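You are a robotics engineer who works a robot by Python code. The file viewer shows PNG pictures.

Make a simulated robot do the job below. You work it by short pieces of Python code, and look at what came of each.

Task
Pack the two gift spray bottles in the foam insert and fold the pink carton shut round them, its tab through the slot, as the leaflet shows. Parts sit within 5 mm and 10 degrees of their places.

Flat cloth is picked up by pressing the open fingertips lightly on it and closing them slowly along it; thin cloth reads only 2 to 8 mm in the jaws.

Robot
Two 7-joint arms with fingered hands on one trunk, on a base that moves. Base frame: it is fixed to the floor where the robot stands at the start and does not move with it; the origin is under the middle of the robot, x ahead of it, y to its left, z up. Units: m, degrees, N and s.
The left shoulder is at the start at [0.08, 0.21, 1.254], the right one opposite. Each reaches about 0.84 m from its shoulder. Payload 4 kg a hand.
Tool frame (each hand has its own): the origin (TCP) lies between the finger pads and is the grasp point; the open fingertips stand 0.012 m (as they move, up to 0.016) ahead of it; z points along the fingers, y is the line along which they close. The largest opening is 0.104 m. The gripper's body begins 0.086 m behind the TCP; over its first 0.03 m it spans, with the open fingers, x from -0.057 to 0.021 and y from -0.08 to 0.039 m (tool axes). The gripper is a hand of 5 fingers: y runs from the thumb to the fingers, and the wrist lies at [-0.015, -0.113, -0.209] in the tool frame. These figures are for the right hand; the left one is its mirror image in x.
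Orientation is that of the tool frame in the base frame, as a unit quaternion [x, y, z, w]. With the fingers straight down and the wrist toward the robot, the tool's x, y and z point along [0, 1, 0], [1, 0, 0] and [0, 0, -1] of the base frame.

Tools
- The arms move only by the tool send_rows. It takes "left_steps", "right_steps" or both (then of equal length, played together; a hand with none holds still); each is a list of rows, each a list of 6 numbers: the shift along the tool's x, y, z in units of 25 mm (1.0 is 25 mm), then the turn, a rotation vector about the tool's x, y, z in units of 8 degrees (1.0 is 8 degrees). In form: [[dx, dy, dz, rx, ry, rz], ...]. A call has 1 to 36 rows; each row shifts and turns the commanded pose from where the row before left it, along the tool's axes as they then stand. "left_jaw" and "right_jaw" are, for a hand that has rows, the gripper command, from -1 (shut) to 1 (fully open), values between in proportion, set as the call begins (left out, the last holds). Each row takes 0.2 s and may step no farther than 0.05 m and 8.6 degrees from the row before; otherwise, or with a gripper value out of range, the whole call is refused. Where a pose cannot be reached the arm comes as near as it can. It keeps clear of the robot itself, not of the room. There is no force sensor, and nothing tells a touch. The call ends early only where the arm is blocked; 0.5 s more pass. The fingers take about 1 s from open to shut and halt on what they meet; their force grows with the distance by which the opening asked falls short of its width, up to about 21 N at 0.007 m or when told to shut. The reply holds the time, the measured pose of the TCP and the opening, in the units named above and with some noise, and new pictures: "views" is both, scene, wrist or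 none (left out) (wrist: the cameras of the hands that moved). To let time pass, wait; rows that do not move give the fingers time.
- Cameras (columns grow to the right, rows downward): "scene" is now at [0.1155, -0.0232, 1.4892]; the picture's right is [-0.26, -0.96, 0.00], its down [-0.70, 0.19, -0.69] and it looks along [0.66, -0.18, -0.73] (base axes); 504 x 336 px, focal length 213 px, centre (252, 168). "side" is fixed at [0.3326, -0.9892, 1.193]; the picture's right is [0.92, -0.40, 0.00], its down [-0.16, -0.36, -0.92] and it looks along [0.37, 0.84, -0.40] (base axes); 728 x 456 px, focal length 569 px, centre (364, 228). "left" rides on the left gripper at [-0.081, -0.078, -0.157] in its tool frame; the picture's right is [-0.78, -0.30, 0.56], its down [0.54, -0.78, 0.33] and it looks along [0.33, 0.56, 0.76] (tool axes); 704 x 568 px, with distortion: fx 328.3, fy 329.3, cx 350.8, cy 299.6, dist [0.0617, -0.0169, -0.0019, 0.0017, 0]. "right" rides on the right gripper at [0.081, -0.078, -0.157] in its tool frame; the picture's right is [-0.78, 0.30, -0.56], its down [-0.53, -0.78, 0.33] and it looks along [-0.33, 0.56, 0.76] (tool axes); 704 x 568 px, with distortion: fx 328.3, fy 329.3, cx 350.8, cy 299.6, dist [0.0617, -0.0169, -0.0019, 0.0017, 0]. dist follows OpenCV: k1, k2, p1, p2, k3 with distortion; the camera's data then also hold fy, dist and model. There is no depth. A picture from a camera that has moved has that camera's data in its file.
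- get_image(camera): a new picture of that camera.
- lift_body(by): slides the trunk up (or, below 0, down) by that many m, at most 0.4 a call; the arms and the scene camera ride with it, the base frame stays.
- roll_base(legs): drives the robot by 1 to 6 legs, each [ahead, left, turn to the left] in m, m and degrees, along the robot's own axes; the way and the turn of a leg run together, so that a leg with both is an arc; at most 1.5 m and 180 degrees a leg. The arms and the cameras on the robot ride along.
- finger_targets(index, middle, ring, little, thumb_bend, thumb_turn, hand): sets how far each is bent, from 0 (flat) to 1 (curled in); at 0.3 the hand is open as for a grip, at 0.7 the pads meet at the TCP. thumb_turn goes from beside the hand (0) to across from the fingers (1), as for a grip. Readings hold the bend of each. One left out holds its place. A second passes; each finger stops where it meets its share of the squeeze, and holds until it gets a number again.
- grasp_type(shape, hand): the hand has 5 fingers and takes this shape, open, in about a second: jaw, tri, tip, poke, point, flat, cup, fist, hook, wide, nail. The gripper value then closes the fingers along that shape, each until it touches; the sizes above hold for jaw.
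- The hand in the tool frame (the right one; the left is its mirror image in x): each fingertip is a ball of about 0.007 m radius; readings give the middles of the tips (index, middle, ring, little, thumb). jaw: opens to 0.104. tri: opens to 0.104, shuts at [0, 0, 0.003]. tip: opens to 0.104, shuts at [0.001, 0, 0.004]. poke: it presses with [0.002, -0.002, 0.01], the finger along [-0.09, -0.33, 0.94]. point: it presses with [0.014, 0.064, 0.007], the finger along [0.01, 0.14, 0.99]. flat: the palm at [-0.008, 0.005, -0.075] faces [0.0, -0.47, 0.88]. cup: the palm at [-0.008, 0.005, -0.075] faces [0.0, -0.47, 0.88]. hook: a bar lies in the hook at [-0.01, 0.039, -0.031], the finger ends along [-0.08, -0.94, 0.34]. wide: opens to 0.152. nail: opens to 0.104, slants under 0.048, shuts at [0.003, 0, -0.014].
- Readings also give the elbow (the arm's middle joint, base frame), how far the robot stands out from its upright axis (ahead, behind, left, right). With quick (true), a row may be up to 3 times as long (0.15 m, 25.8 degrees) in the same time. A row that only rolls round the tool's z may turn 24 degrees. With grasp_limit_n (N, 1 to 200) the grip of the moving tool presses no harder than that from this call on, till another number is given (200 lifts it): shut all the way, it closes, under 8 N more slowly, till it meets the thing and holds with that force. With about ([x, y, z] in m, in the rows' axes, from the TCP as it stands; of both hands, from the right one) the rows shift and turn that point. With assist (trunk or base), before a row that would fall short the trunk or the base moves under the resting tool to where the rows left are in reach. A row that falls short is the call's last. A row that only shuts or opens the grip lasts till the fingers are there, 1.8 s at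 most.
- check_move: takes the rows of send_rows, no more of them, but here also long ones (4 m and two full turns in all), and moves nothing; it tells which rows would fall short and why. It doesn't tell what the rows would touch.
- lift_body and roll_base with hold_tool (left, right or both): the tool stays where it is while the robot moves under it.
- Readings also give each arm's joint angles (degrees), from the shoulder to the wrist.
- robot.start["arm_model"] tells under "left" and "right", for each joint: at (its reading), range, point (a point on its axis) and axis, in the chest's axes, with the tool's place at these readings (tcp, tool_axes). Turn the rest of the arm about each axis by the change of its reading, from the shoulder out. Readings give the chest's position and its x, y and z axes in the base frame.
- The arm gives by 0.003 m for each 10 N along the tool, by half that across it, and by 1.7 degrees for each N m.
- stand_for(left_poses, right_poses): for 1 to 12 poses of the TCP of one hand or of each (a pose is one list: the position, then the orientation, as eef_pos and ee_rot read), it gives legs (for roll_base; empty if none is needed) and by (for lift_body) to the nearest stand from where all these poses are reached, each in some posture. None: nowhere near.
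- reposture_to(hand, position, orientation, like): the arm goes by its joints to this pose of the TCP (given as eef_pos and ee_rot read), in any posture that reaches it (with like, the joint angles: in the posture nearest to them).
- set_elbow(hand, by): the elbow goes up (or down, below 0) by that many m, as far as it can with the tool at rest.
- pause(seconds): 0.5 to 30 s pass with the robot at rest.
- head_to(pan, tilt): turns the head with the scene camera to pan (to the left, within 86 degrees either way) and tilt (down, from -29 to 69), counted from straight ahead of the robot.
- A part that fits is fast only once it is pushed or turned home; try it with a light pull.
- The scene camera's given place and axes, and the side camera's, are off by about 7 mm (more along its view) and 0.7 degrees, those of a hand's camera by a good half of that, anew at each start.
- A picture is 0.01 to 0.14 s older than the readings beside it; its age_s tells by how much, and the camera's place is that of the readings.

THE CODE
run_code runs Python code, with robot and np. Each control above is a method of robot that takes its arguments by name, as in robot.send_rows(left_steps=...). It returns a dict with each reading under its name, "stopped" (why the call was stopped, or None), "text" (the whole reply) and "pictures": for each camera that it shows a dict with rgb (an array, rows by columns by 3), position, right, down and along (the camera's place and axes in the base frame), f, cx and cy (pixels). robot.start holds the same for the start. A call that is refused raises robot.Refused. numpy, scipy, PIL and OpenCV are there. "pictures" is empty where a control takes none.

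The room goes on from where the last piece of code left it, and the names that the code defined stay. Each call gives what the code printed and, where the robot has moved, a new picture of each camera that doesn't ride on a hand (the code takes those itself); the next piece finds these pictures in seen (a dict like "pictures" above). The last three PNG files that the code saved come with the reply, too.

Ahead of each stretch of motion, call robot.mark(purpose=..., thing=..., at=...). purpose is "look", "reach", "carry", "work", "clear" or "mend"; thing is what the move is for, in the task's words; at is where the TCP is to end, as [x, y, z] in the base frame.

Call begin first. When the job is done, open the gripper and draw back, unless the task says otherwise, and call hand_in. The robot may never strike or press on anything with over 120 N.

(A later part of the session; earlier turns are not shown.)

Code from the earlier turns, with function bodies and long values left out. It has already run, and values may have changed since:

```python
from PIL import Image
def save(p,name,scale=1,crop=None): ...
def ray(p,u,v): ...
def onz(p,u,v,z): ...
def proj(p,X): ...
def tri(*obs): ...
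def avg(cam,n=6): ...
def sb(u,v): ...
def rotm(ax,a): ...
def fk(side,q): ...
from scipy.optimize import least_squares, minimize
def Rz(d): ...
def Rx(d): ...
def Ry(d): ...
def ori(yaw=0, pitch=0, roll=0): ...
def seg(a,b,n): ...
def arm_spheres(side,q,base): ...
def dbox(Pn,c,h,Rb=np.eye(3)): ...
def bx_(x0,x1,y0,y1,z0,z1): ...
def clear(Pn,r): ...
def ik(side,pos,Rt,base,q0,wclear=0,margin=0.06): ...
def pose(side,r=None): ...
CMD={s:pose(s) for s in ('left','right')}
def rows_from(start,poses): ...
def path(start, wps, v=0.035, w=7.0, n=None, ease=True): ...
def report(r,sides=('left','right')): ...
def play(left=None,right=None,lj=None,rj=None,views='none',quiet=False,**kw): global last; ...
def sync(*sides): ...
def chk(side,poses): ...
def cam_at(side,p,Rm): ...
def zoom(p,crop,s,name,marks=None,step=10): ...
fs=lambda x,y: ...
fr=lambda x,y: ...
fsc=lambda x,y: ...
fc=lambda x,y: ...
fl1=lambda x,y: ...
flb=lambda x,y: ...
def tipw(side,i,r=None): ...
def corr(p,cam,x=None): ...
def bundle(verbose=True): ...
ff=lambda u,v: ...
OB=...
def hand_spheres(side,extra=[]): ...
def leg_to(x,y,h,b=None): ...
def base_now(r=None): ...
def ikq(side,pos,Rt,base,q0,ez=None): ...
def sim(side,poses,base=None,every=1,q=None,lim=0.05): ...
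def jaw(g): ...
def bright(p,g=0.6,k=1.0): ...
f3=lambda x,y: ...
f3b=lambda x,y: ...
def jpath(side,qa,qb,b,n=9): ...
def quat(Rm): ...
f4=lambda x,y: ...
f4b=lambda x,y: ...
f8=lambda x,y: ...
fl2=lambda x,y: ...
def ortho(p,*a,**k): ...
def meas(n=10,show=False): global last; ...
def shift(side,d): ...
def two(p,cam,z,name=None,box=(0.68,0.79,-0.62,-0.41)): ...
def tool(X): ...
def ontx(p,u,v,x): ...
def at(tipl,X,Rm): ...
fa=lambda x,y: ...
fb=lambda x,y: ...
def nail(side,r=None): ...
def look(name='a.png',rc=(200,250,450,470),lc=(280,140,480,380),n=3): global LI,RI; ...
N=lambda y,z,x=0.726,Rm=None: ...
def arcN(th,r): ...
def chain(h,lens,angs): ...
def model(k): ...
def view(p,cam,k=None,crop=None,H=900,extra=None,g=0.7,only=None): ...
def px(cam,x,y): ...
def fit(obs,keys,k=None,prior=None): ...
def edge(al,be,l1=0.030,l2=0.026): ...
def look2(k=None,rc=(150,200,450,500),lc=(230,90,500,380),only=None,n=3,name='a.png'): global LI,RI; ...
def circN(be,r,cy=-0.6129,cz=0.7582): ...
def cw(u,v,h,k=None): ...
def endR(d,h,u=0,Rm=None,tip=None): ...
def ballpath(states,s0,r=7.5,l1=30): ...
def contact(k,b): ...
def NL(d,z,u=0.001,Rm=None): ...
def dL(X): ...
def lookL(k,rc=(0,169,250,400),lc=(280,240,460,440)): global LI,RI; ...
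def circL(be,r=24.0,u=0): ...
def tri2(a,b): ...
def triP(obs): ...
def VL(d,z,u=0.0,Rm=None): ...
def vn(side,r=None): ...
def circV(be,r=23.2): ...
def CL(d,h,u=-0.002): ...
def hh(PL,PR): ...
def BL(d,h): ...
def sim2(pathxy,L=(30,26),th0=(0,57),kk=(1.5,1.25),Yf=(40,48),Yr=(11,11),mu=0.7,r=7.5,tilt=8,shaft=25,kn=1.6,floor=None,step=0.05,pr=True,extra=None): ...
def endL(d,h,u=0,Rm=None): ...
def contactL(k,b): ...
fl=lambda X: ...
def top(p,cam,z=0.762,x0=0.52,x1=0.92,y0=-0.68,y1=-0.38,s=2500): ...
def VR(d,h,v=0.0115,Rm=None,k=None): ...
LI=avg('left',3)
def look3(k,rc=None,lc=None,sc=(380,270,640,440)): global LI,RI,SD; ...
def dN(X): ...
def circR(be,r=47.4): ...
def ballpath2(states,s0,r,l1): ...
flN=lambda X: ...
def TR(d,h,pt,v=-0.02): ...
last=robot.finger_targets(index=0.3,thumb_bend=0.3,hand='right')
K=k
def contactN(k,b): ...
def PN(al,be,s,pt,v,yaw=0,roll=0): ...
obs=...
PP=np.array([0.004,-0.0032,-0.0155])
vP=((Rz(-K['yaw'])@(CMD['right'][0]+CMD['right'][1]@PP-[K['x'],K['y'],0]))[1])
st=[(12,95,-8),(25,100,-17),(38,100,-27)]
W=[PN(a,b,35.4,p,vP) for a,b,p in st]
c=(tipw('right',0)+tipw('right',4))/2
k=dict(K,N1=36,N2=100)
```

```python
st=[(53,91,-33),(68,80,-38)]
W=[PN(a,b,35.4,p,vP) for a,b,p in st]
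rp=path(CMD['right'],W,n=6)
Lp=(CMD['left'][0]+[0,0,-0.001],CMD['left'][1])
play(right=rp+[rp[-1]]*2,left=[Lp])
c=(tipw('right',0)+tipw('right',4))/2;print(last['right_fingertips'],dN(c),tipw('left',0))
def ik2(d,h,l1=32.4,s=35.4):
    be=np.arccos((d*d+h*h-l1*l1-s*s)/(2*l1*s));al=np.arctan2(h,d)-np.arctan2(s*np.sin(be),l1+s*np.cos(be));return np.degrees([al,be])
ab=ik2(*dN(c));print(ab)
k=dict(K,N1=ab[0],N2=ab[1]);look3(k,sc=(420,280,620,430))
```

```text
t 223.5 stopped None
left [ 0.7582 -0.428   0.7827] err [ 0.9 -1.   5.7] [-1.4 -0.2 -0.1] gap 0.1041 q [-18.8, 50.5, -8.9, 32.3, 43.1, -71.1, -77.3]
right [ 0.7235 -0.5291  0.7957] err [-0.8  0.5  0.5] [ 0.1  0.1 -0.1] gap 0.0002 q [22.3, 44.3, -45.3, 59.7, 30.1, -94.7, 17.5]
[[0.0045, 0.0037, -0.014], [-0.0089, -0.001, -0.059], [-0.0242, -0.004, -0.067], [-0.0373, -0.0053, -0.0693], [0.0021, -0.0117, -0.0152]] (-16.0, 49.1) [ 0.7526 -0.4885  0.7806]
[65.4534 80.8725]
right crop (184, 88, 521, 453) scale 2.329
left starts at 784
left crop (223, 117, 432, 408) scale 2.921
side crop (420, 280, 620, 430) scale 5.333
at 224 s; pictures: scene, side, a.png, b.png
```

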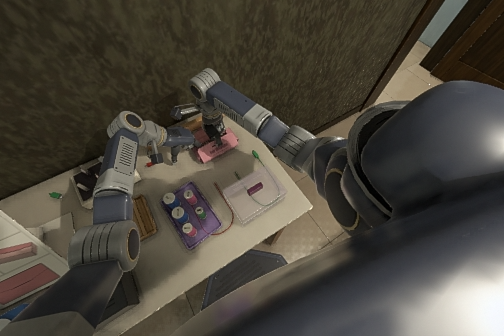

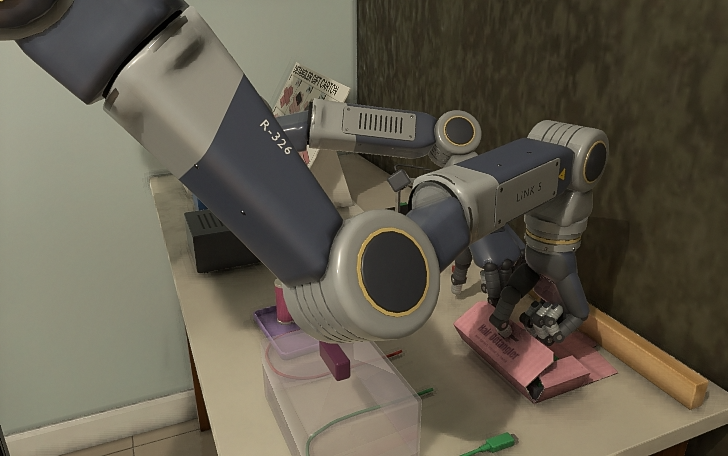

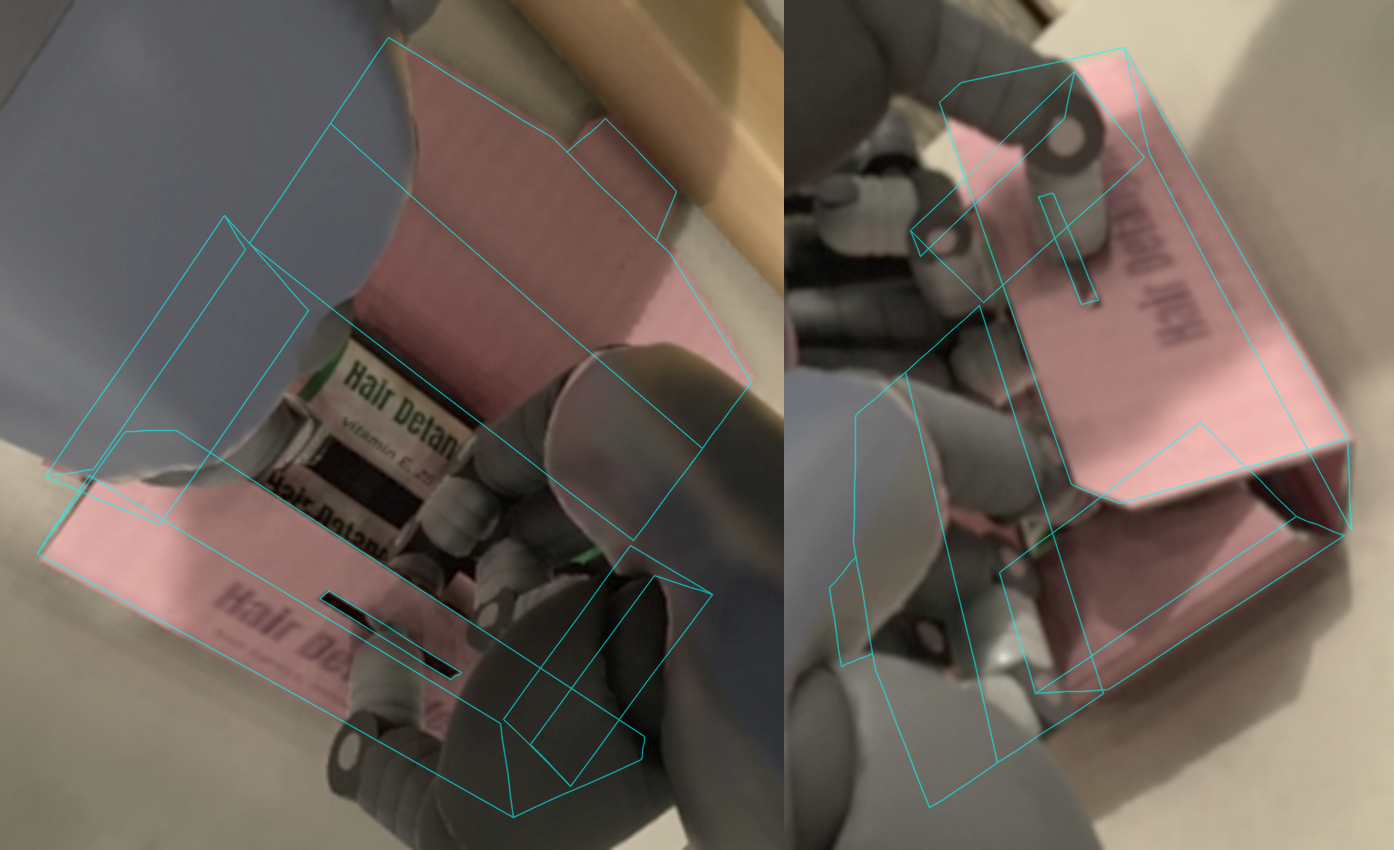

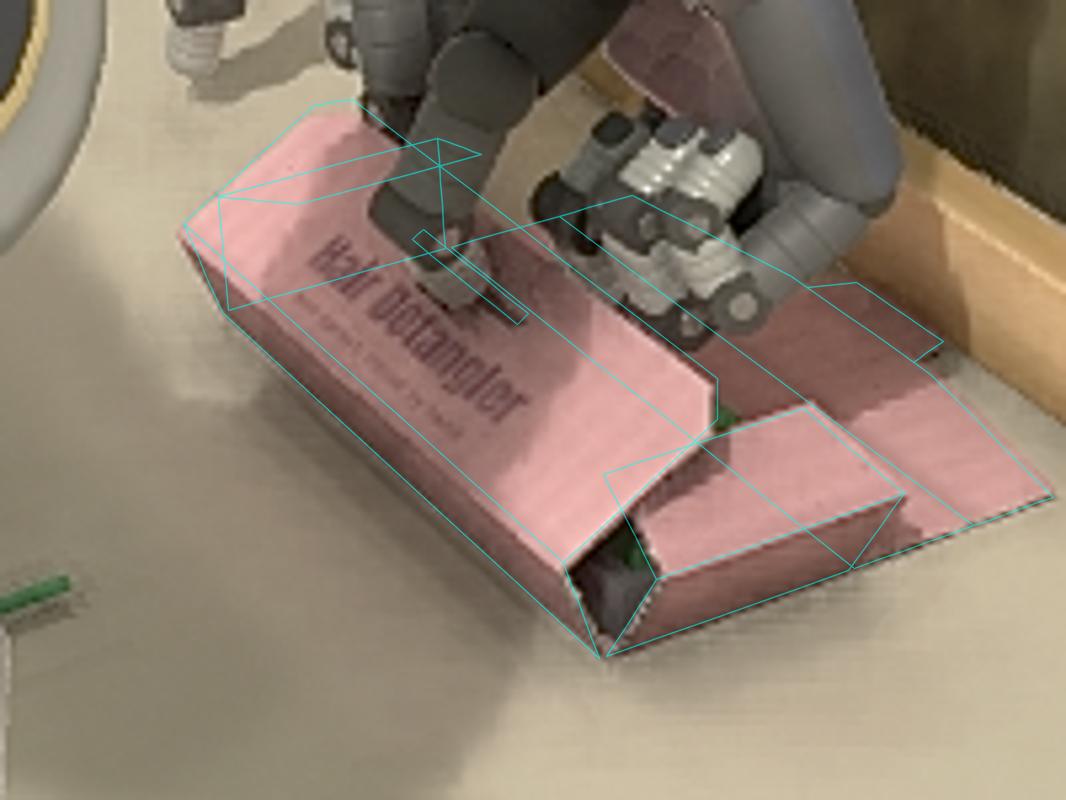

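```python
W=[PN(a,b,35.4,p,vP) for a,b,p in [(50,86,-33),(35,87,-27)]]
rp=path(CMD['right'],W,n=4,ease=False)
L0=CMD['left'];Lup=(L0[0]+[0,0,0.0048],L0[1])
lp=[L0,L0,L0,Lup]
sh=np.array([-0.0485,0,0])
R1=(rp[-1][0]+sh+[0,0,-0.0005],rp[-1][1]);L1=(Lup[0]+sh,Lup[1])
rp2=path(rp[-1],[R1],n=6);lp2=path(Lup,[L1],n=6)
robot.mark(purpose='carry',thing='pink carton: slide back from the rail',at=[float(x) for x in R1[0]])
play(right=rp+rp2,left=lp+lp2)
c=(tipw('right',0)+tipw('right',4))/2;print(last['right_fingertips'],c,tipw('left',0))
K.update(x=0.7002,N1=34,N2=87);look3(K,sc=(380,290,600,450))
```

```text
t 226.0 stopped None
left [ 0.7083 -0.4255  0.7837] err [-0.5  1.5  1.9] [-0.5  0.1 -0.3] gap 0.1065 q [-18.5, 39.2, -10.7, 51.7, 40.1, -76.3, -69.6]
right [ 0.6527 -0.5317  0.7906] err [-0.3 -2.  -2.8] [ 0.  -0.2  0.1] gap 0.0002 q [39.4, 23.2, -53.0, 90.5, 15.7, -94.3, 17.2]
[[0.0072, 0.0022, -0.0148], [-0.0089, -0.001, -0.059], [-0.0242, -0.004, -0.067], [-0.0373, -0.0053, -0.0693], [0.0026, -0.0096, -0.0147]] [ 0.656  -0.5268  0.8054] [ 0.7038 -0.4873  0.7815]
right crop (192, 82, 509, 440) scale 2.374
left starts at 752
left crop (220, 103, 455, 411) scale 2.76
side crop (380, 290, 600, 450) scale 5.0
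at 226 s; pictures: scene, side, a.png, b.png
```

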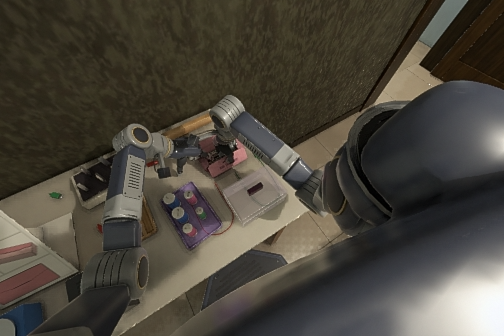

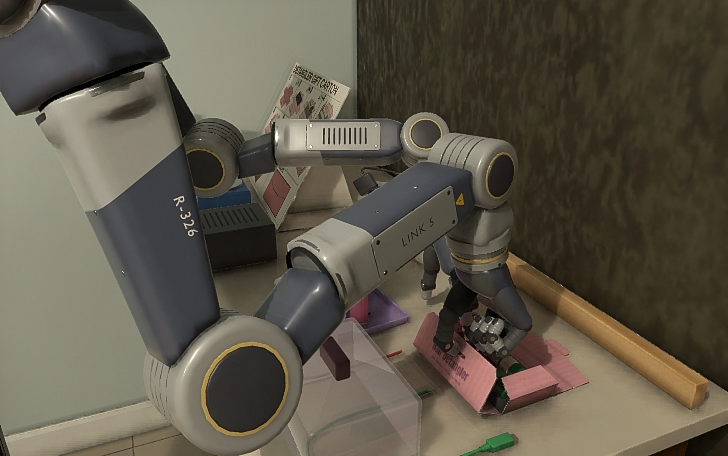

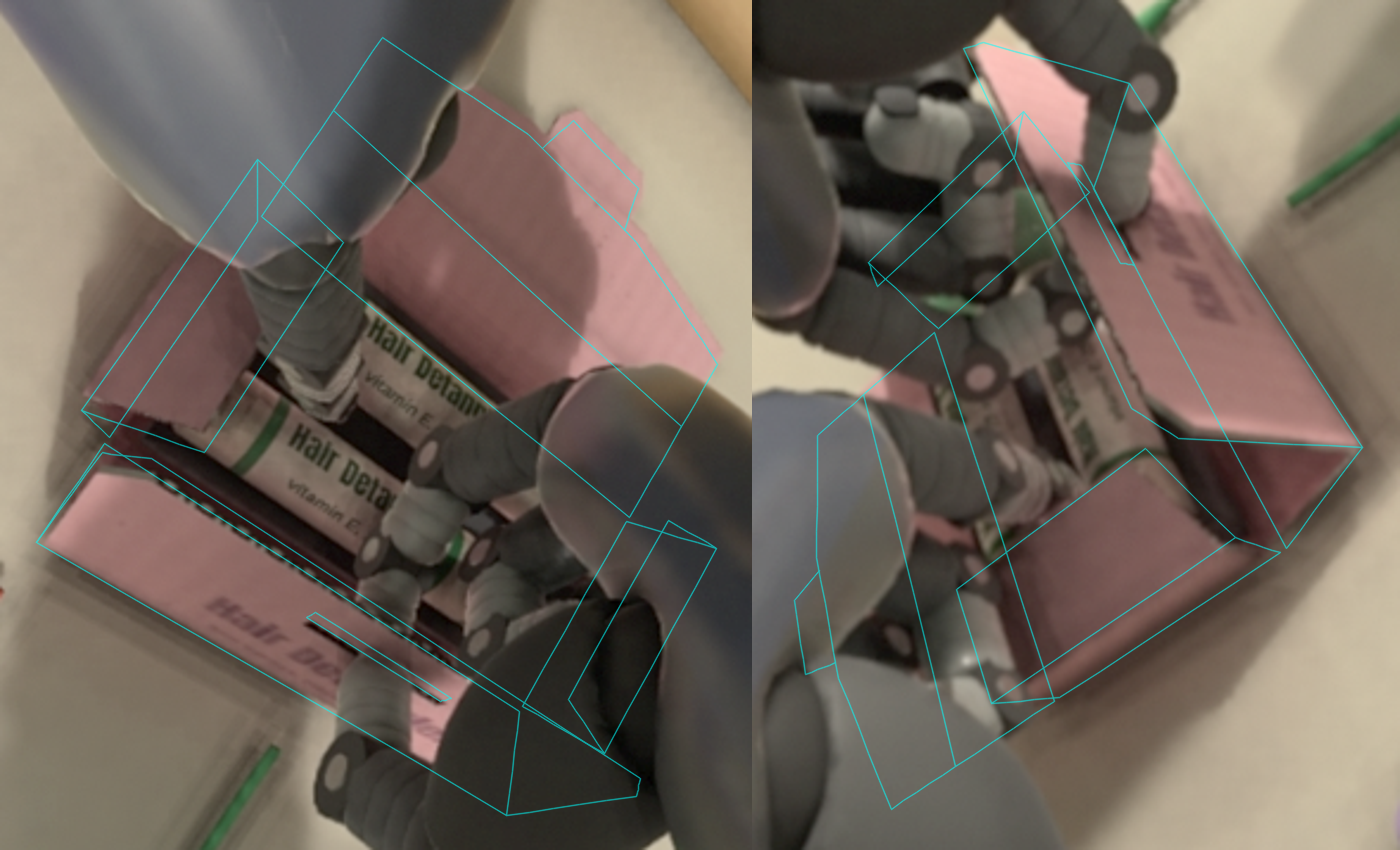

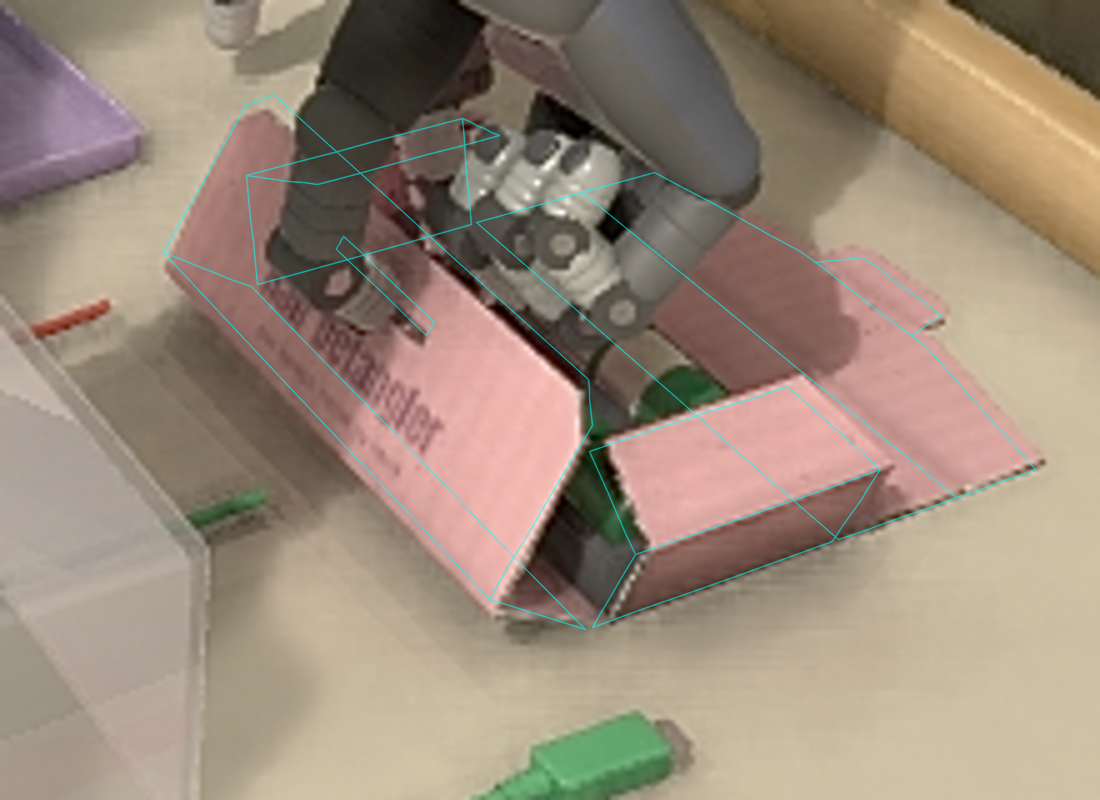

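```python
VI=np.array([0.0018,0.0156,-0.0063])
def FI(u,h,pt,v=0.0,yaw=0): return at(VI,cw(u*1e-3,v,h*1e-3),ori(K['yaw']+yaw,pt,0))
p0,R0=CMD['right']
W=[(p0+[0.012,0,0.022],R0),(p0+[0.045,-0.008,0.036],ori(0,-23,0)),FI(100,55,-15,-0.006),FI(129,14,-12,0)]
rp=path(CMD['right'],W,v=0.03)
print(len(rp))
for P_ in rp: print(P_[0].round(3),hh(CMD['left'],P_)[0])
sim('right',rp,None,2);chk('right',rp);
```

```text
9
[ 0.658 -0.53   0.807] 0.0415
[ 0.676 -0.532  0.823] 0.0483
[ 0.702 -0.538  0.829] 0.0547
[ 0.729 -0.537  0.827] 0.0487
[ 0.757 -0.536  0.822] 0.0436
[ 0.781 -0.534  0.815] 0.04
[ 0.798 -0.531  0.8  ] 0.0349
[ 0.809 -0.529  0.781] 0.0261
[ 0.813 -0.527  0.772] 0.0219
0 [ 0.6583 -0.5297  0.8067] [ 37.  26. -52.  90.  18. -96.  18.] elb [ 0.39 -0.65  0.94] 0.0 0.0 {'table': 0.04}
2 [ 0.7018 -0.5377  0.8294] [ 35.  32. -49.  86.  20. -94.  19.] elb [ 0.42 -0.66  0.96] 0.0 0.0 {}
4 [ 0.757  -0.5355  0.8221] [ 30.  38. -48.  76.  21. -84.  19.] elb [ 0.44 -0.66  0.97] 0.0 0.0 {}
6 [ 0.798  -0.5312  0.8002] [ 26.  40. -47.  67.  21. -74.  19.] elb [ 0.46 -0.65  0.98] 0.0 0.0 {'table': 0.045, 'fence': 0.023}
8 [ 0.8126 -0.5272  0.7717] [ 24.  40. -47.  60.  20. -66.  19.] elb [ 0.46 -0.64  0.98] 0.0 0.0 {'table': 0.018, 'fence': -0.002}
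every row is in reach
right fingertips at the last pose, as now bent (base frame): [[0.818, -0.52, 0.785], [0.823, -0.536, 0.83], [0.822, -0.552, 0.837], [0.822, -0.564, 0.841], [0.806, -0.525, 0.788]]
at 226 s; pictures: scene, side
```

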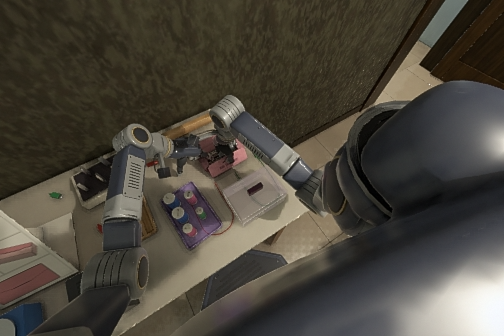

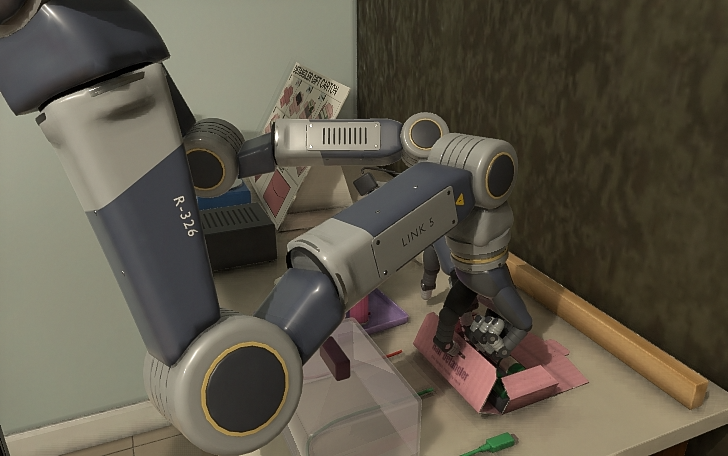

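```python
W=[(p0+[0.012,0,0.022],R0),(p0+[0.045,-0.008,0.036],ori(0,-23,0)),FI(95,55,-15,-0.006),FI(119,20,-12,0)]
rp=[CMD['right']]+path(CMD['right'],W,v=0.028)
Lp=(CMD['left'][0]+[0,0,-0.0025],CMD['left'][1])
robot.mark(purpose='reach',thing='pink carton: tab',at=[float(x) for x in W[-1][0]])
play(right=rp,left=[Lp],rj=jaw(0.03))
print(last['right_fingertips'],tipw('left',0))
K.update(N1=28,N2=87);look3(K,rc=(120,130,560,480),lc=(100,60,500,430),sc=(400,270,640,440))
```

```text
t 228.5 stopped None
left [ 0.71   -0.4277  0.7852] err [ 1.2 -0.7  5.9] [-0.9 -0.1 -0. ] gap 0.1037 q [-18.6, 39.2, -10.5, 51.8, 40.3, -76.0, -69.5]
right [ 0.8021 -0.527   0.7778] err [-0.5  0.3  0.1] [-0.1 -0.2  0.3] gap 0.0304 q [26.0, 38.1, -47.9, 65.6, 19.1, -69.0, 19.5]
[[0.002, 0.0231, -0.0136], [-0.0088, -0.0028, -0.0469], [-0.0246, -0.0066, -0.0542], [-0.0363, -0.0085, -0.0618], [0.0021, -0.0221, -0.0152]] [ 0.7024 -0.4869  0.7811]
right crop (120, 130, 560, 480) scale 2.429
left starts at 1068
left crop (100, 60, 500, 430) scale 2.297
side crop (400, 270, 640, 440) scale 4.706
at 229 s; pictures: scene, side, a.png, b.png
```

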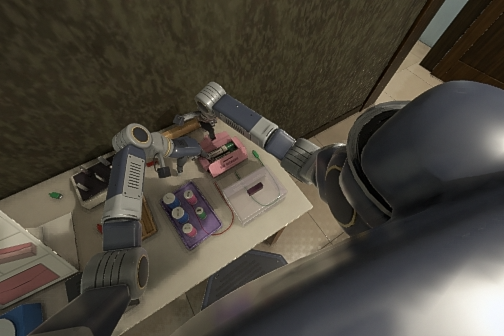

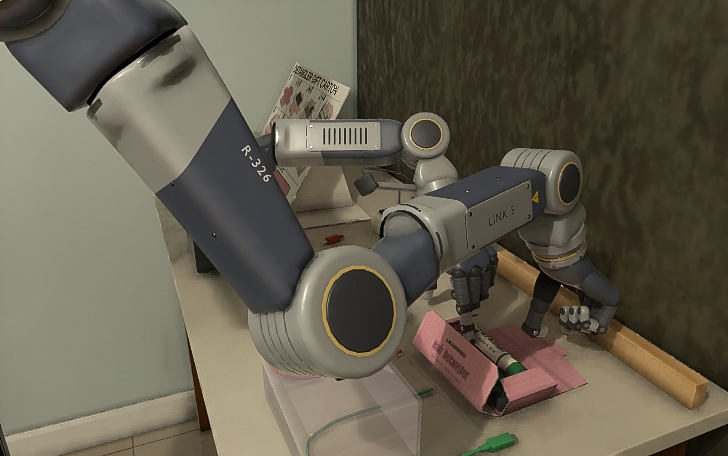

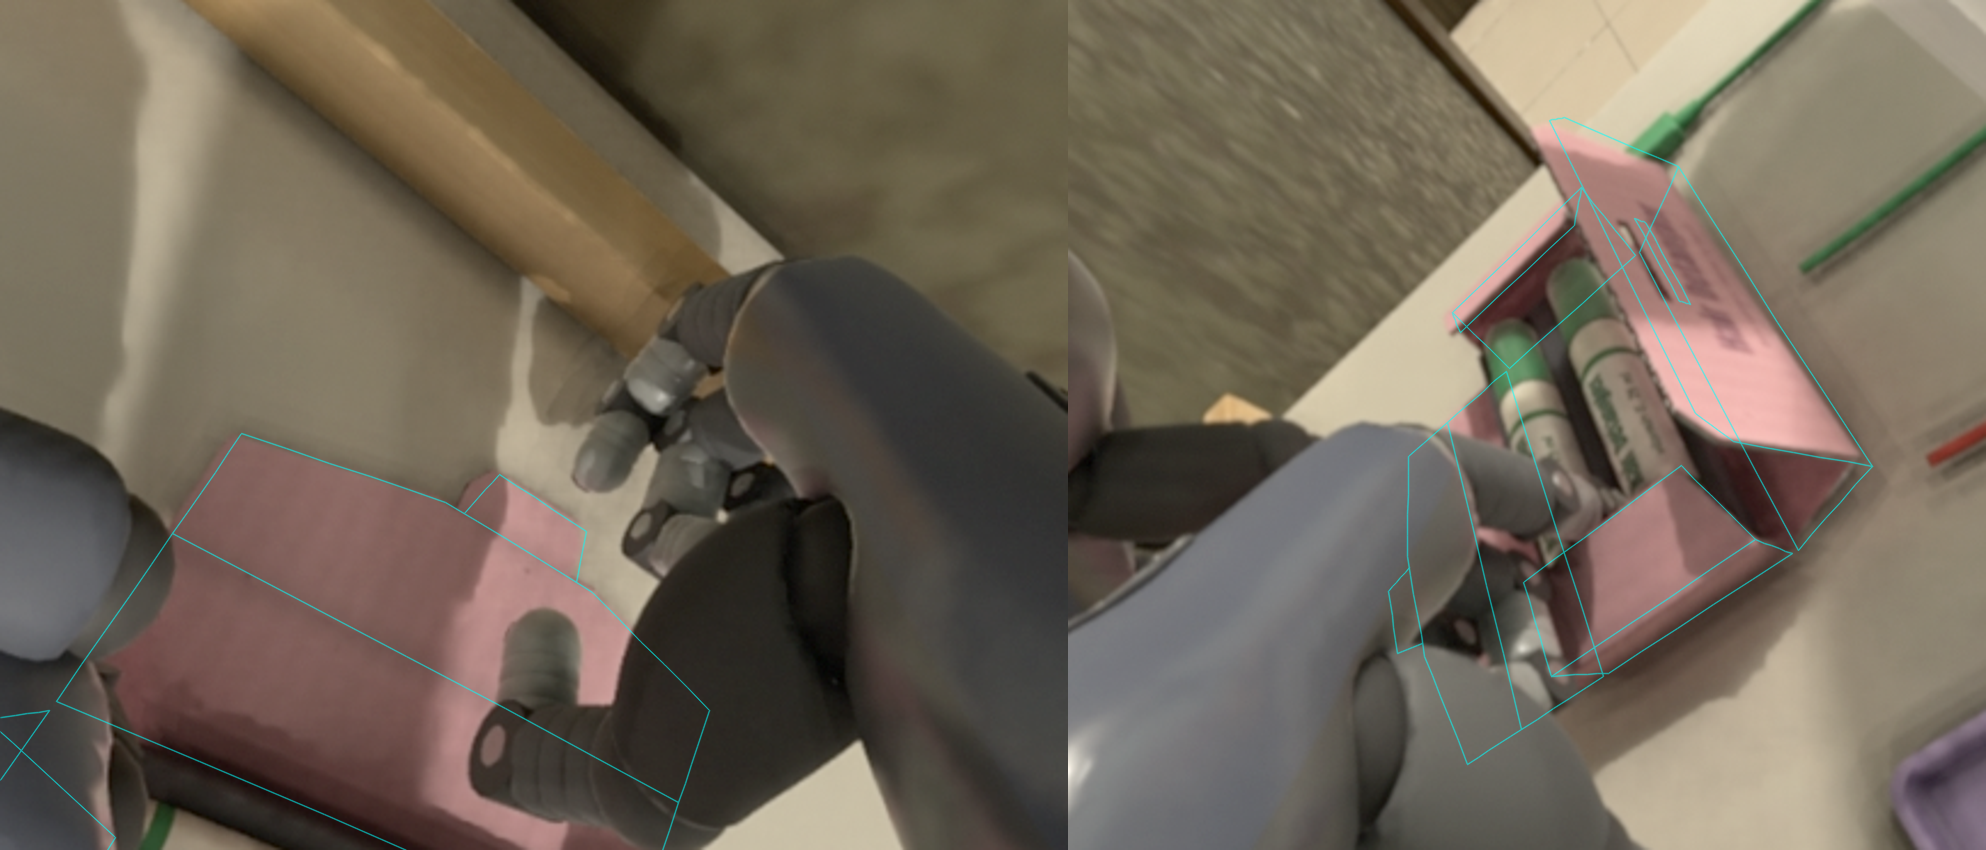

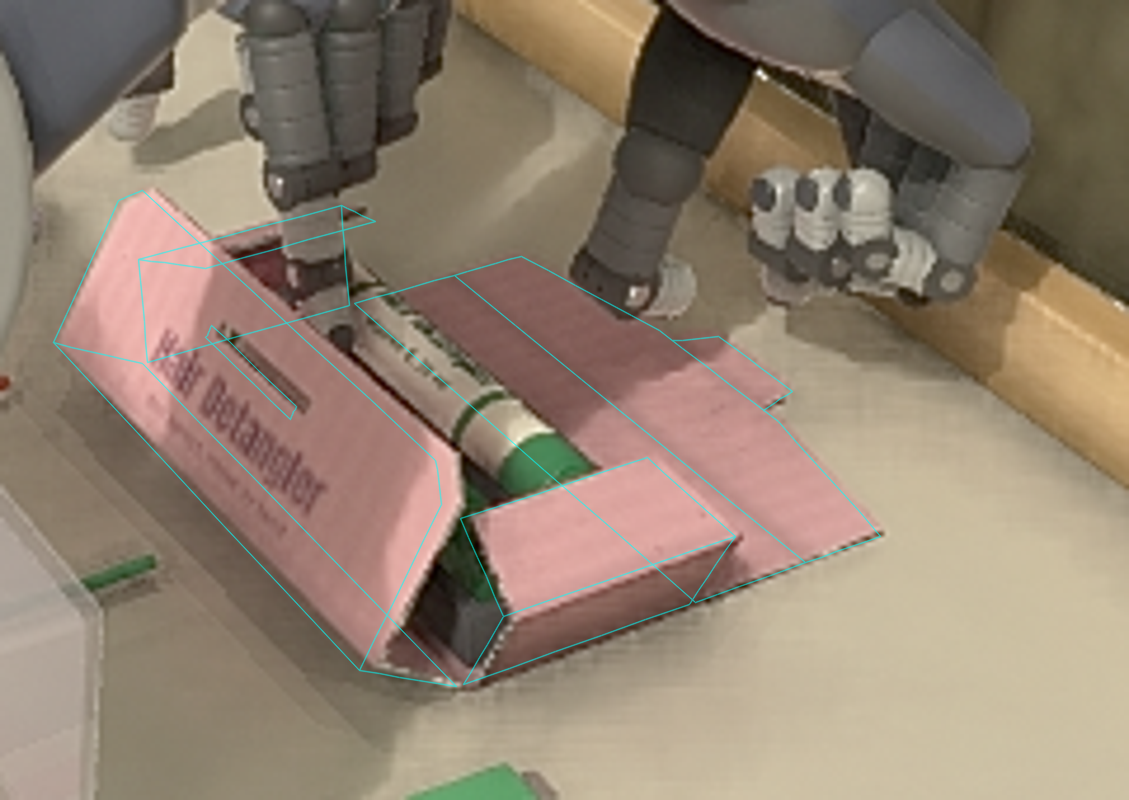

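```python
obs=[('F2l',px('right',236,434)),('T1l',px('right',497,473)),('T1r',px('right',586,531)),('F2r',px('side',885,535)),('N1r',px('side',378,661)),('N1l',px('side',58,343)),('N1l',px('left',1858-1068,462)),('N2l',px('left',1718-1068,436)),('N3r',px('side',459,453)),('N0r',px('side',468,688))]
K=fit(obs,['x','y','yaw','N1','N2'])
p,Rm=pose('right');ft=np.array(last['right_fingertips'])
ex=np.array([p+Rm@ft[0],p+Rm@ft[4],p+Rm@(ft[0]+[0,-0.006,0.0078]),p+Rm@(ft[4]+[0,0.006,0.0078])])
RI=avg('right',6);SD=avg('side',8)
a=view(RI,'right',False,(320,250,420,350),H=800,extra=ex)
b=view(SD,'side',False,(540,290,630,350),H=800,extra=ex)
Image.fromarray(np.hstack([a,b])).save('a.png')
```

```text
{'x': 0.7007, 'y': -0.527, 'yaw': 1.0969, 'N1': 33.6149, 'N2': 82.6621} res px [ 1.1  0.3  0.2 -0.4 -0.3 -1.5 -0.3 -0.4 -0.4  0.1  0.5 -1.4  1.  -1.6 -0.3  0.2 -0.8 -0.5 -0.5  0.1]
right crop (320, 250, 420, 350) scale 8.0
side crop (540, 290, 630, 350) scale 13.333
at 229 s; pictures: a.png
```

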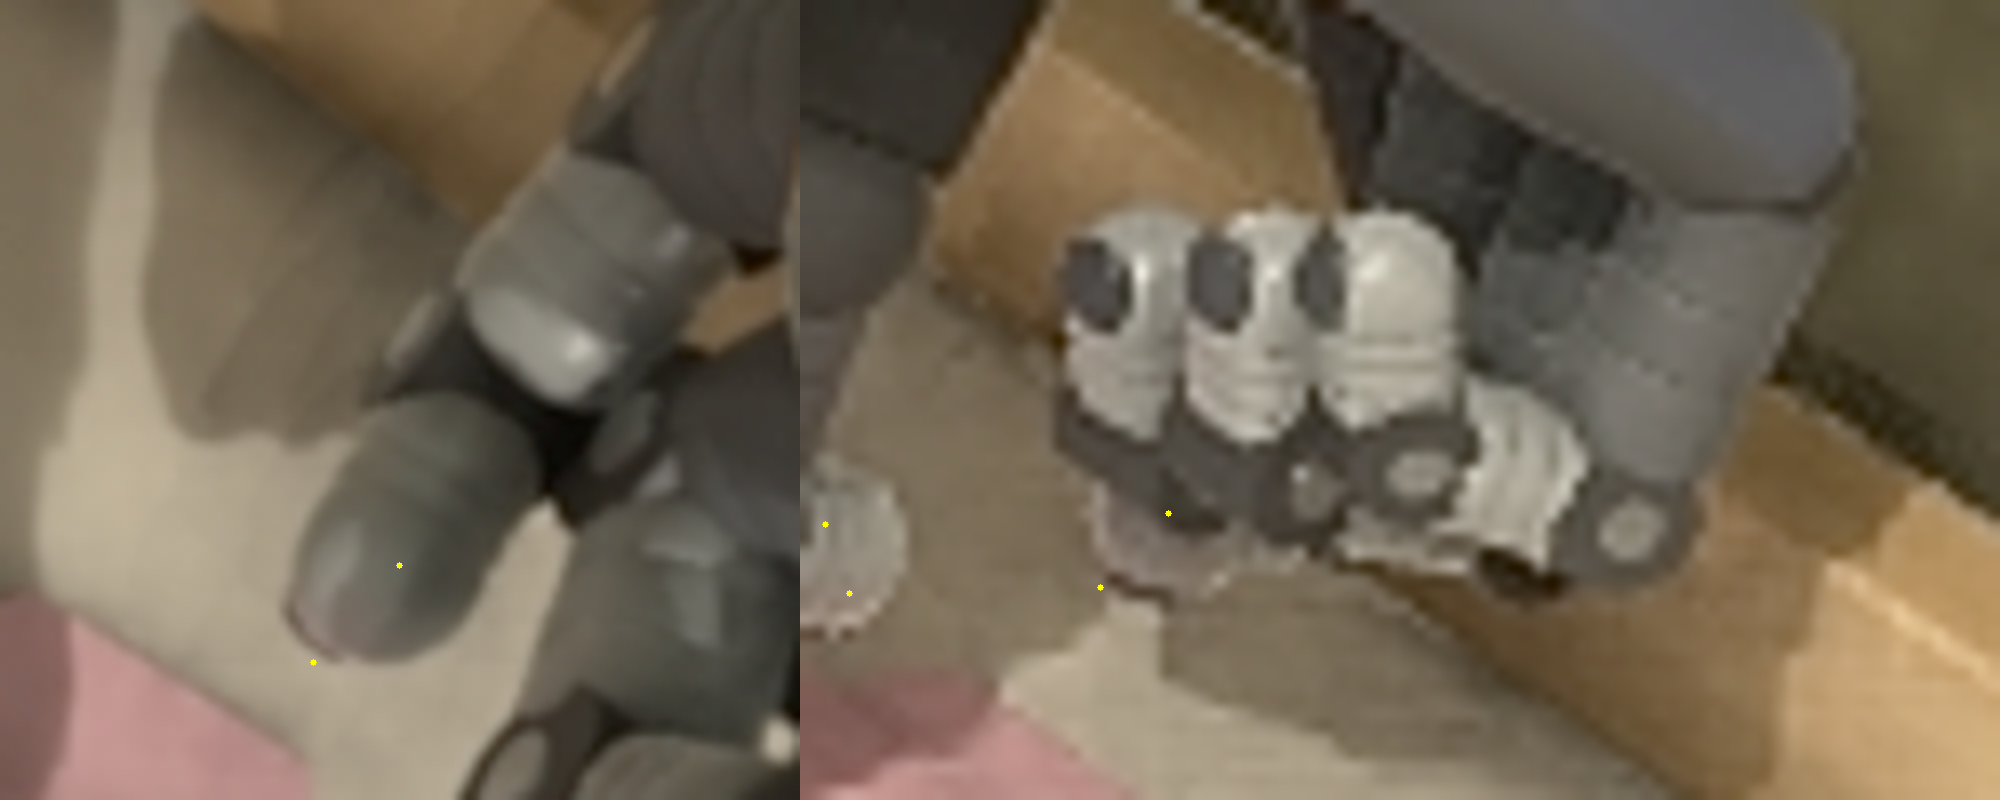

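```python
def ray_of(c,u,v):
    # numeric inverse of proj
    o=np.array(c['position']);A=np.array([c['right'],c['down'],c['along']])
    f=lambda x: proj(c,o+(np.r_[x,1.0]@A)*0.2)[0]-[u,v]
    s=least_squares(f,[0.,0.]);d=np.r_[s.x,1.0]@A;return o,d/np.linalg.norm(d)
def ontool(c,u,v,xt,side='right'):
    o,d=ray_of(c,u,v);p,Rm=pose(side);ol=Rm.T@(o-p);dl=Rm.T@d;t=(xt-ol[0])/dl[0];return (ol+t*dl).round(4)
for nm,(x,y),xt in [('ball',(380,575),0.002),('nail',(305,635),0.002),('DIP',(415,335),0.0105),('PIP',(625,80),0.0125)]:
    print(nm,ontool(*px('right',x,y),xt),ontool(*px('right',x,y),xt+0.001))
for nm,(x,y),xt in [('ball',(1165-800,525),0.002),('nail',(1130-800,593),0.002),('littlePIP',(1632-800,527),-0.052),('ringPIP',(1530-800,570),-0.03)]:
    print(nm,ontool(*px('side',x,y),xt))
print(OB)
```

```text
ball [ 0.002   0.023  -0.0113] [ 0.003   0.0217 -0.0132]
nail [ 0.002   0.0204 -0.0031] [ 0.003   0.0191 -0.005 ]
DIP [ 0.0105  0.0353 -0.0207] [ 0.0115  0.0337 -0.0227]
PIP [ 0.0125  0.0467 -0.0416] [ 0.0135  0.0448 -0.0433]
ball [ 0.002   0.0231 -0.0123]
nail [ 0.002   0.0214 -0.0049]
littlePIP [-0.052   0.0149 -0.0431]
ringPIP [-0.03    0.0335 -0.0249]
{'wall': (array([1.473, 0.   , 1.5  ]), array([0.527, 2.   , 1.5  ]), array([[1., 0., 0.],
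       [0., 1., 0.],
       [0., 0., 1.]])), 'lwall': (array([0.   , 0.725, 1.5  ]), array([2.   , 0.275, 1.5  ]), array([[1., 0., 0.],
       [0., 1., 0.],
       [0., 0., 1.]])), 'table': (array([ 0.6675, -0.115 ,  0.7275]), array([0.2825, 0.575 , 0.0375]), array([[1., 0., 0.],
       [0., 1., 0.],
       [0., 0., 1.]])), 'leaf': (array([0.681, 0.196, 0.896]), array([0.003, 0.21 , 0.152]), array([[ 0.8676,  0.0802,  0.4908],
       [-0.0698,  0.9968, -0.0395],
       [-0.4924,  0.    ,  0.8704]])), 'gusset': (array([0.705, 0.2  , 0.83 ]), array([0.045, 0.125, 0.11 ]), array([[ 0.9369,  0.0767, -0.341 ],
       [-0.0721,  0.9971,  0.0262],
       [ 0.342 ,  0.    ,  0.9397]])), 'pinbase': (array([ 0.825 , -0.1535,  0.779 ]), array([0.065 , 0.0915, 0.029 ]), array([[1., 0., 0.],
       [0., 1., 0.],
       [0., 0., 1.]])), 'pins': (array([ 0.825, -0.154,  0.803]), array([0.04 , 0.061, 0.053]), array([[1., 0., 0.],
       [0., 1., 0.],
       [0., 0., 1.]])), 'psu': (array([ 0.488 , -0.0645,  0.791 ]), array([0.068 , 0.0605, 0.041 ]), array([[1., 0., 0.],
       [0., 1., 0.],
       [0., 0., 1.]])), 'spools': (array([ 0.57 , -0.335,  0.79 ]), array([0.075, 0.05 , 0.04 ]), array([[1., 0., 0.],
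       [0., 1., 0.],
       [0., 0., 1.]])), 'cover': (array([ 0.5005, -0.5375,  0.788 ]), array([0.0605, 0.1025, 0.038 ]), array([[1., 0., 0.],
       [0., 1., 0.],
       [0., 0., 1.]])), 'handle': (array([ 0.501, -0.53 ,  0.805]), array([0.008, 0.035, 0.055]), array([[1., 0., 0.],
       [0., 1., 0.],
       [0., 0., 1.]])), 'fence': (array([ 0.884 , -0.49  ,  0.7725]), array([0.017 , 0.185 , 0.0225]), array([[1., 0., 0.],
       [0., 1., 0.],
       [0., 0., 1.]]))}
at 229 s; pictures: none, as the robot has not moved
```

```python
def onz(c,u,v,z):
    o,d=ray_of(c,u,v);return (o+d*(z-o[2])/d[2]).round(4)
c=corr(RI,'right')
for x,y in [(300,95),(450,212),(600,332)]:
    print(onz(c,120+x/2.429,130+y/2.429,0.760))
for x,y in [(497,473),(586,531),(461,503),(577,580)]:
    print(onz(c,120+x/2.429,130+y/2.429,0.761))
c=corr(SD,'side')
for x,y in [(1000,405),(1120,490),(720,195)]:
    print(onz(c,400+x/4.706,270+y/4.706,0.760))
Image.fromarray(view(SD,'side',False,(640,340,728,420),H=700)).save('a.png')
```

```text
[ 0.8715 -0.4217  0.76  ]
[ 0.8714 -0.4657  0.76  ]
[ 0.8704 -0.518   0.76  ]
[ 0.8187 -0.5101  0.761 ]
[ 0.8188 -0.5396  0.761 ]
[ 0.8072 -0.5055  0.761 ]
[ 0.8063 -0.5432  0.761 ]
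[ 0.8662 -0.5678  0.76  ]
[ 0.8657 -0.6081  0.76  ]
[ 0.8723 -0.4511  0.76  ]
side crop (640, 340, 728, 420) scale 8.75
at 229 s; pictures: a.png
```

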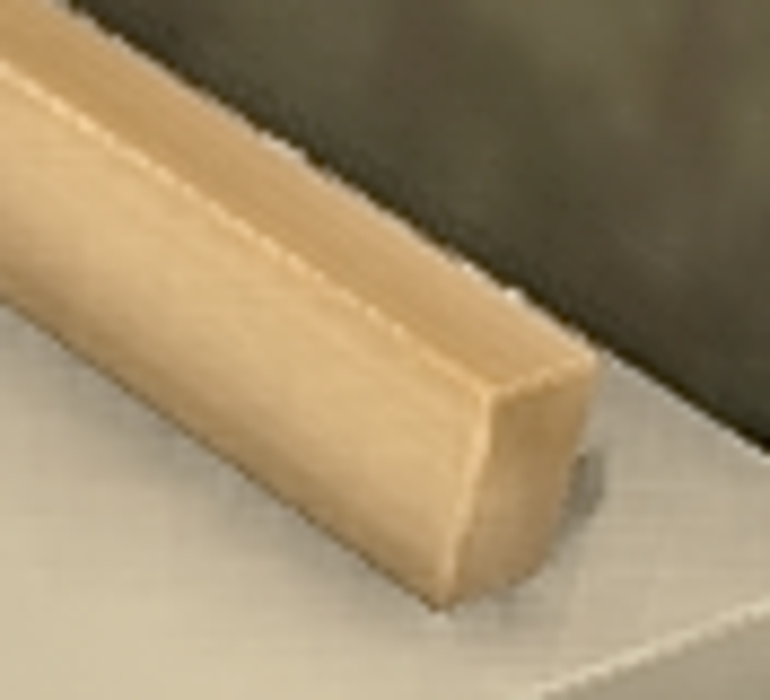

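```python
VI=np.array([0.002,0.0200,-0.0050]);cT=105.3
def circT(be,r=9.8,pt=-18): return FI(cT-2.3+r*np.cos(np.radians(be)),-1.2+r*np.sin(np.radians(be)),pt,0)
A=[FI(121.3,4,-16,0),FI(121.3,-2.2,-17,0)]
rp=path(CMD['right'],A,n=5)+[FI(118.5,-2.3,-17.5,0),FI(115.5,-2.3,-18,0),FI(113.2,-2.0,-18,0)]
robot.mark(purpose='work',thing='pink carton: bend the tab',at=[float(x) for x in circT(125)[0]])
play(right=rp)
def vi(): 
    p,Rm=pose('right');X=p+Rm@(np.array(last['right_fingertips'][0])+[0,-0.003,0.0086]);q=Rz(-K['yaw'])@(X-[K['x'],K['y'],K['z']]);return (q*1e3).round(1)
print(last['right_fingertips'][0],vi())
def lookF(k,rc=(250,230,460,400),sc=(500,290,620,400)):
    global RI,SD
    RI=avg('right',4);SD=avg('side',5)
    a=view(RI,'right',k,rc,H=800,only='FT');print('side starts at',a.shape[1])
    Image.fromarray(np.hstack([a,view(SD,'side',k,sc,H=800,only='FT')])).save('a.png')
lookF(K)
```

```text
t 230.6 stopped None
right [ 0.7946 -0.529   0.761 ] err [ 1.3 -1.8  1. ] [-0.1 -0.5 -0.1] gap 0.0315 q [23.5, 40.5, -47.0, 59.4, 22.3, -70.8, 17.6]
[0.0018, 0.0243, -0.0138] [115.8  -2.   -1. ]
right crop (250, 230, 460, 400) scale 4.706
side starts at 988
side crop (500, 290, 620, 400) scale 7.273
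at 231 s; pictures: scene, side, a.png
```

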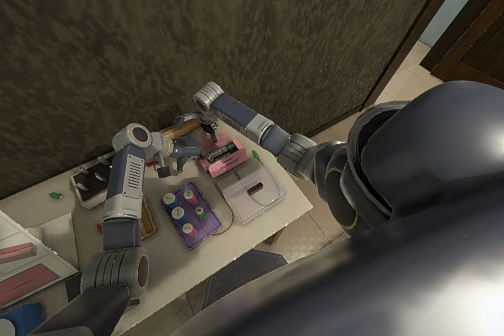

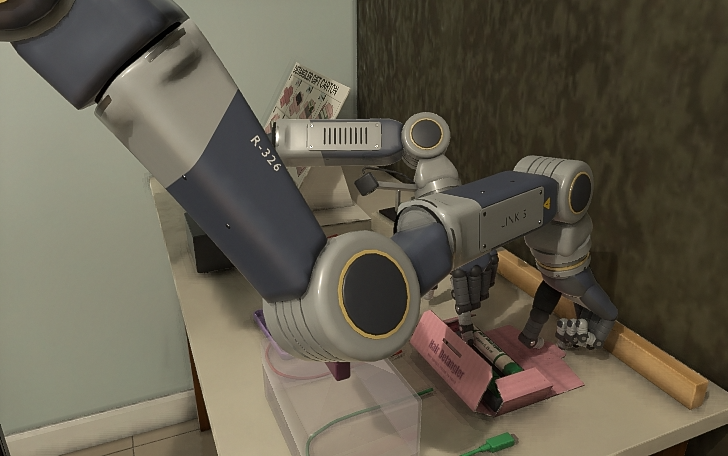

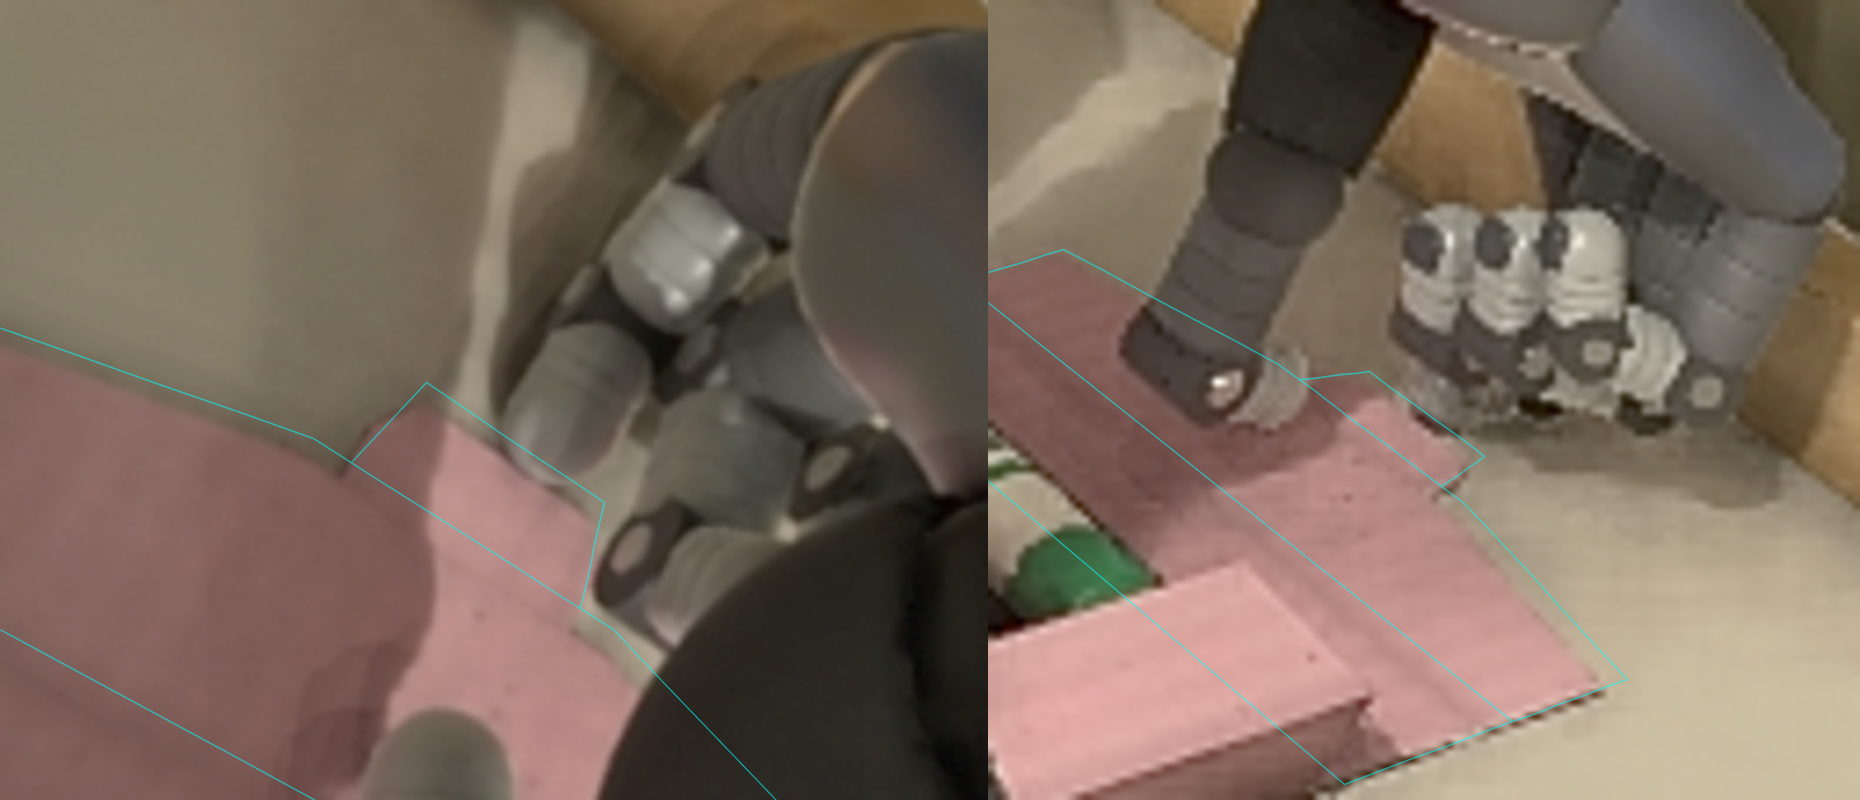

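```python
obs=[('T1l',px('right',417,401)),('T1r',px('right',591,520)),('T0l',px('right',338,478)),('T0r',px('right',572,630)),('F2r',px('side',1603-988,693)),('T1r',px('side',1473-988,462))]
k2=fit(obs,['x','y','yaw'])
r=robot.get_image(camera='left');report(r,['left']);print(tipw('left',0,r),r['left_fingertips'][0])
SD=avg('side',6);Image.fromarray(view(SD,'side',k2,(470,340,600,425),H=850,g=0.9)).save('b.png')
LI=avg('left',3);Image.fromarray(view(LI,'left',k2,None,H=850)).save('a.png')
```

```text
{'x': 0.6979, 'y': -0.5249, 'yaw': 0.0427} res px [-0.1 -0.2  0.7  0.7  0.4  0.1 -0.9 -0.1  0.4 -1.2 -0.2 -0.3]
Traceback (most recent call last):
  File "code164", line 4, in <module>
    r=robot.get_image(camera='left');report(r,['left']);print(tipw('left',0,r),r['left_fingertips'][0])
                                     ~~~~~~^^^^^^^^^^^^
  File "code9", line 31, in report
    print('t',r['t'],'stopped',r['stopped'])
              ~^^^^^
KeyError: 't'
at 231 s; pictures: none, as the robot has not moved
```

```python
report(last,['left']);print(tipw('left',0),last['left_fingertips'][0])
SD=avg('side',6);Image.fromarray(view(SD,'side',k2,(470,340,600,425),H=850,g=0.9)).save('b.png')
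LI=avg('left',3);Image.fromarray(view(LI,'left',k2,None,H=850)).save('a.png')
```

```text
t 230.6 stopped None
left [ 0.7106 -0.4273  0.7841] err [ 1.8 -0.3  4.8] [-1.  -0.1 -0.1] gap 0.1027 q [-18.5, 39.3, -10.5, 51.7, 40.5, -76.0, -69.7]
[ 0.7014 -0.486   0.7806] [-0.0091, 0.0587, 0.003]
side crop (470, 340, 600, 425) scale 10.0
left crop (226, 97, 464, 410) scale 2.716
at 231 s; pictures: b.png, a.png
```

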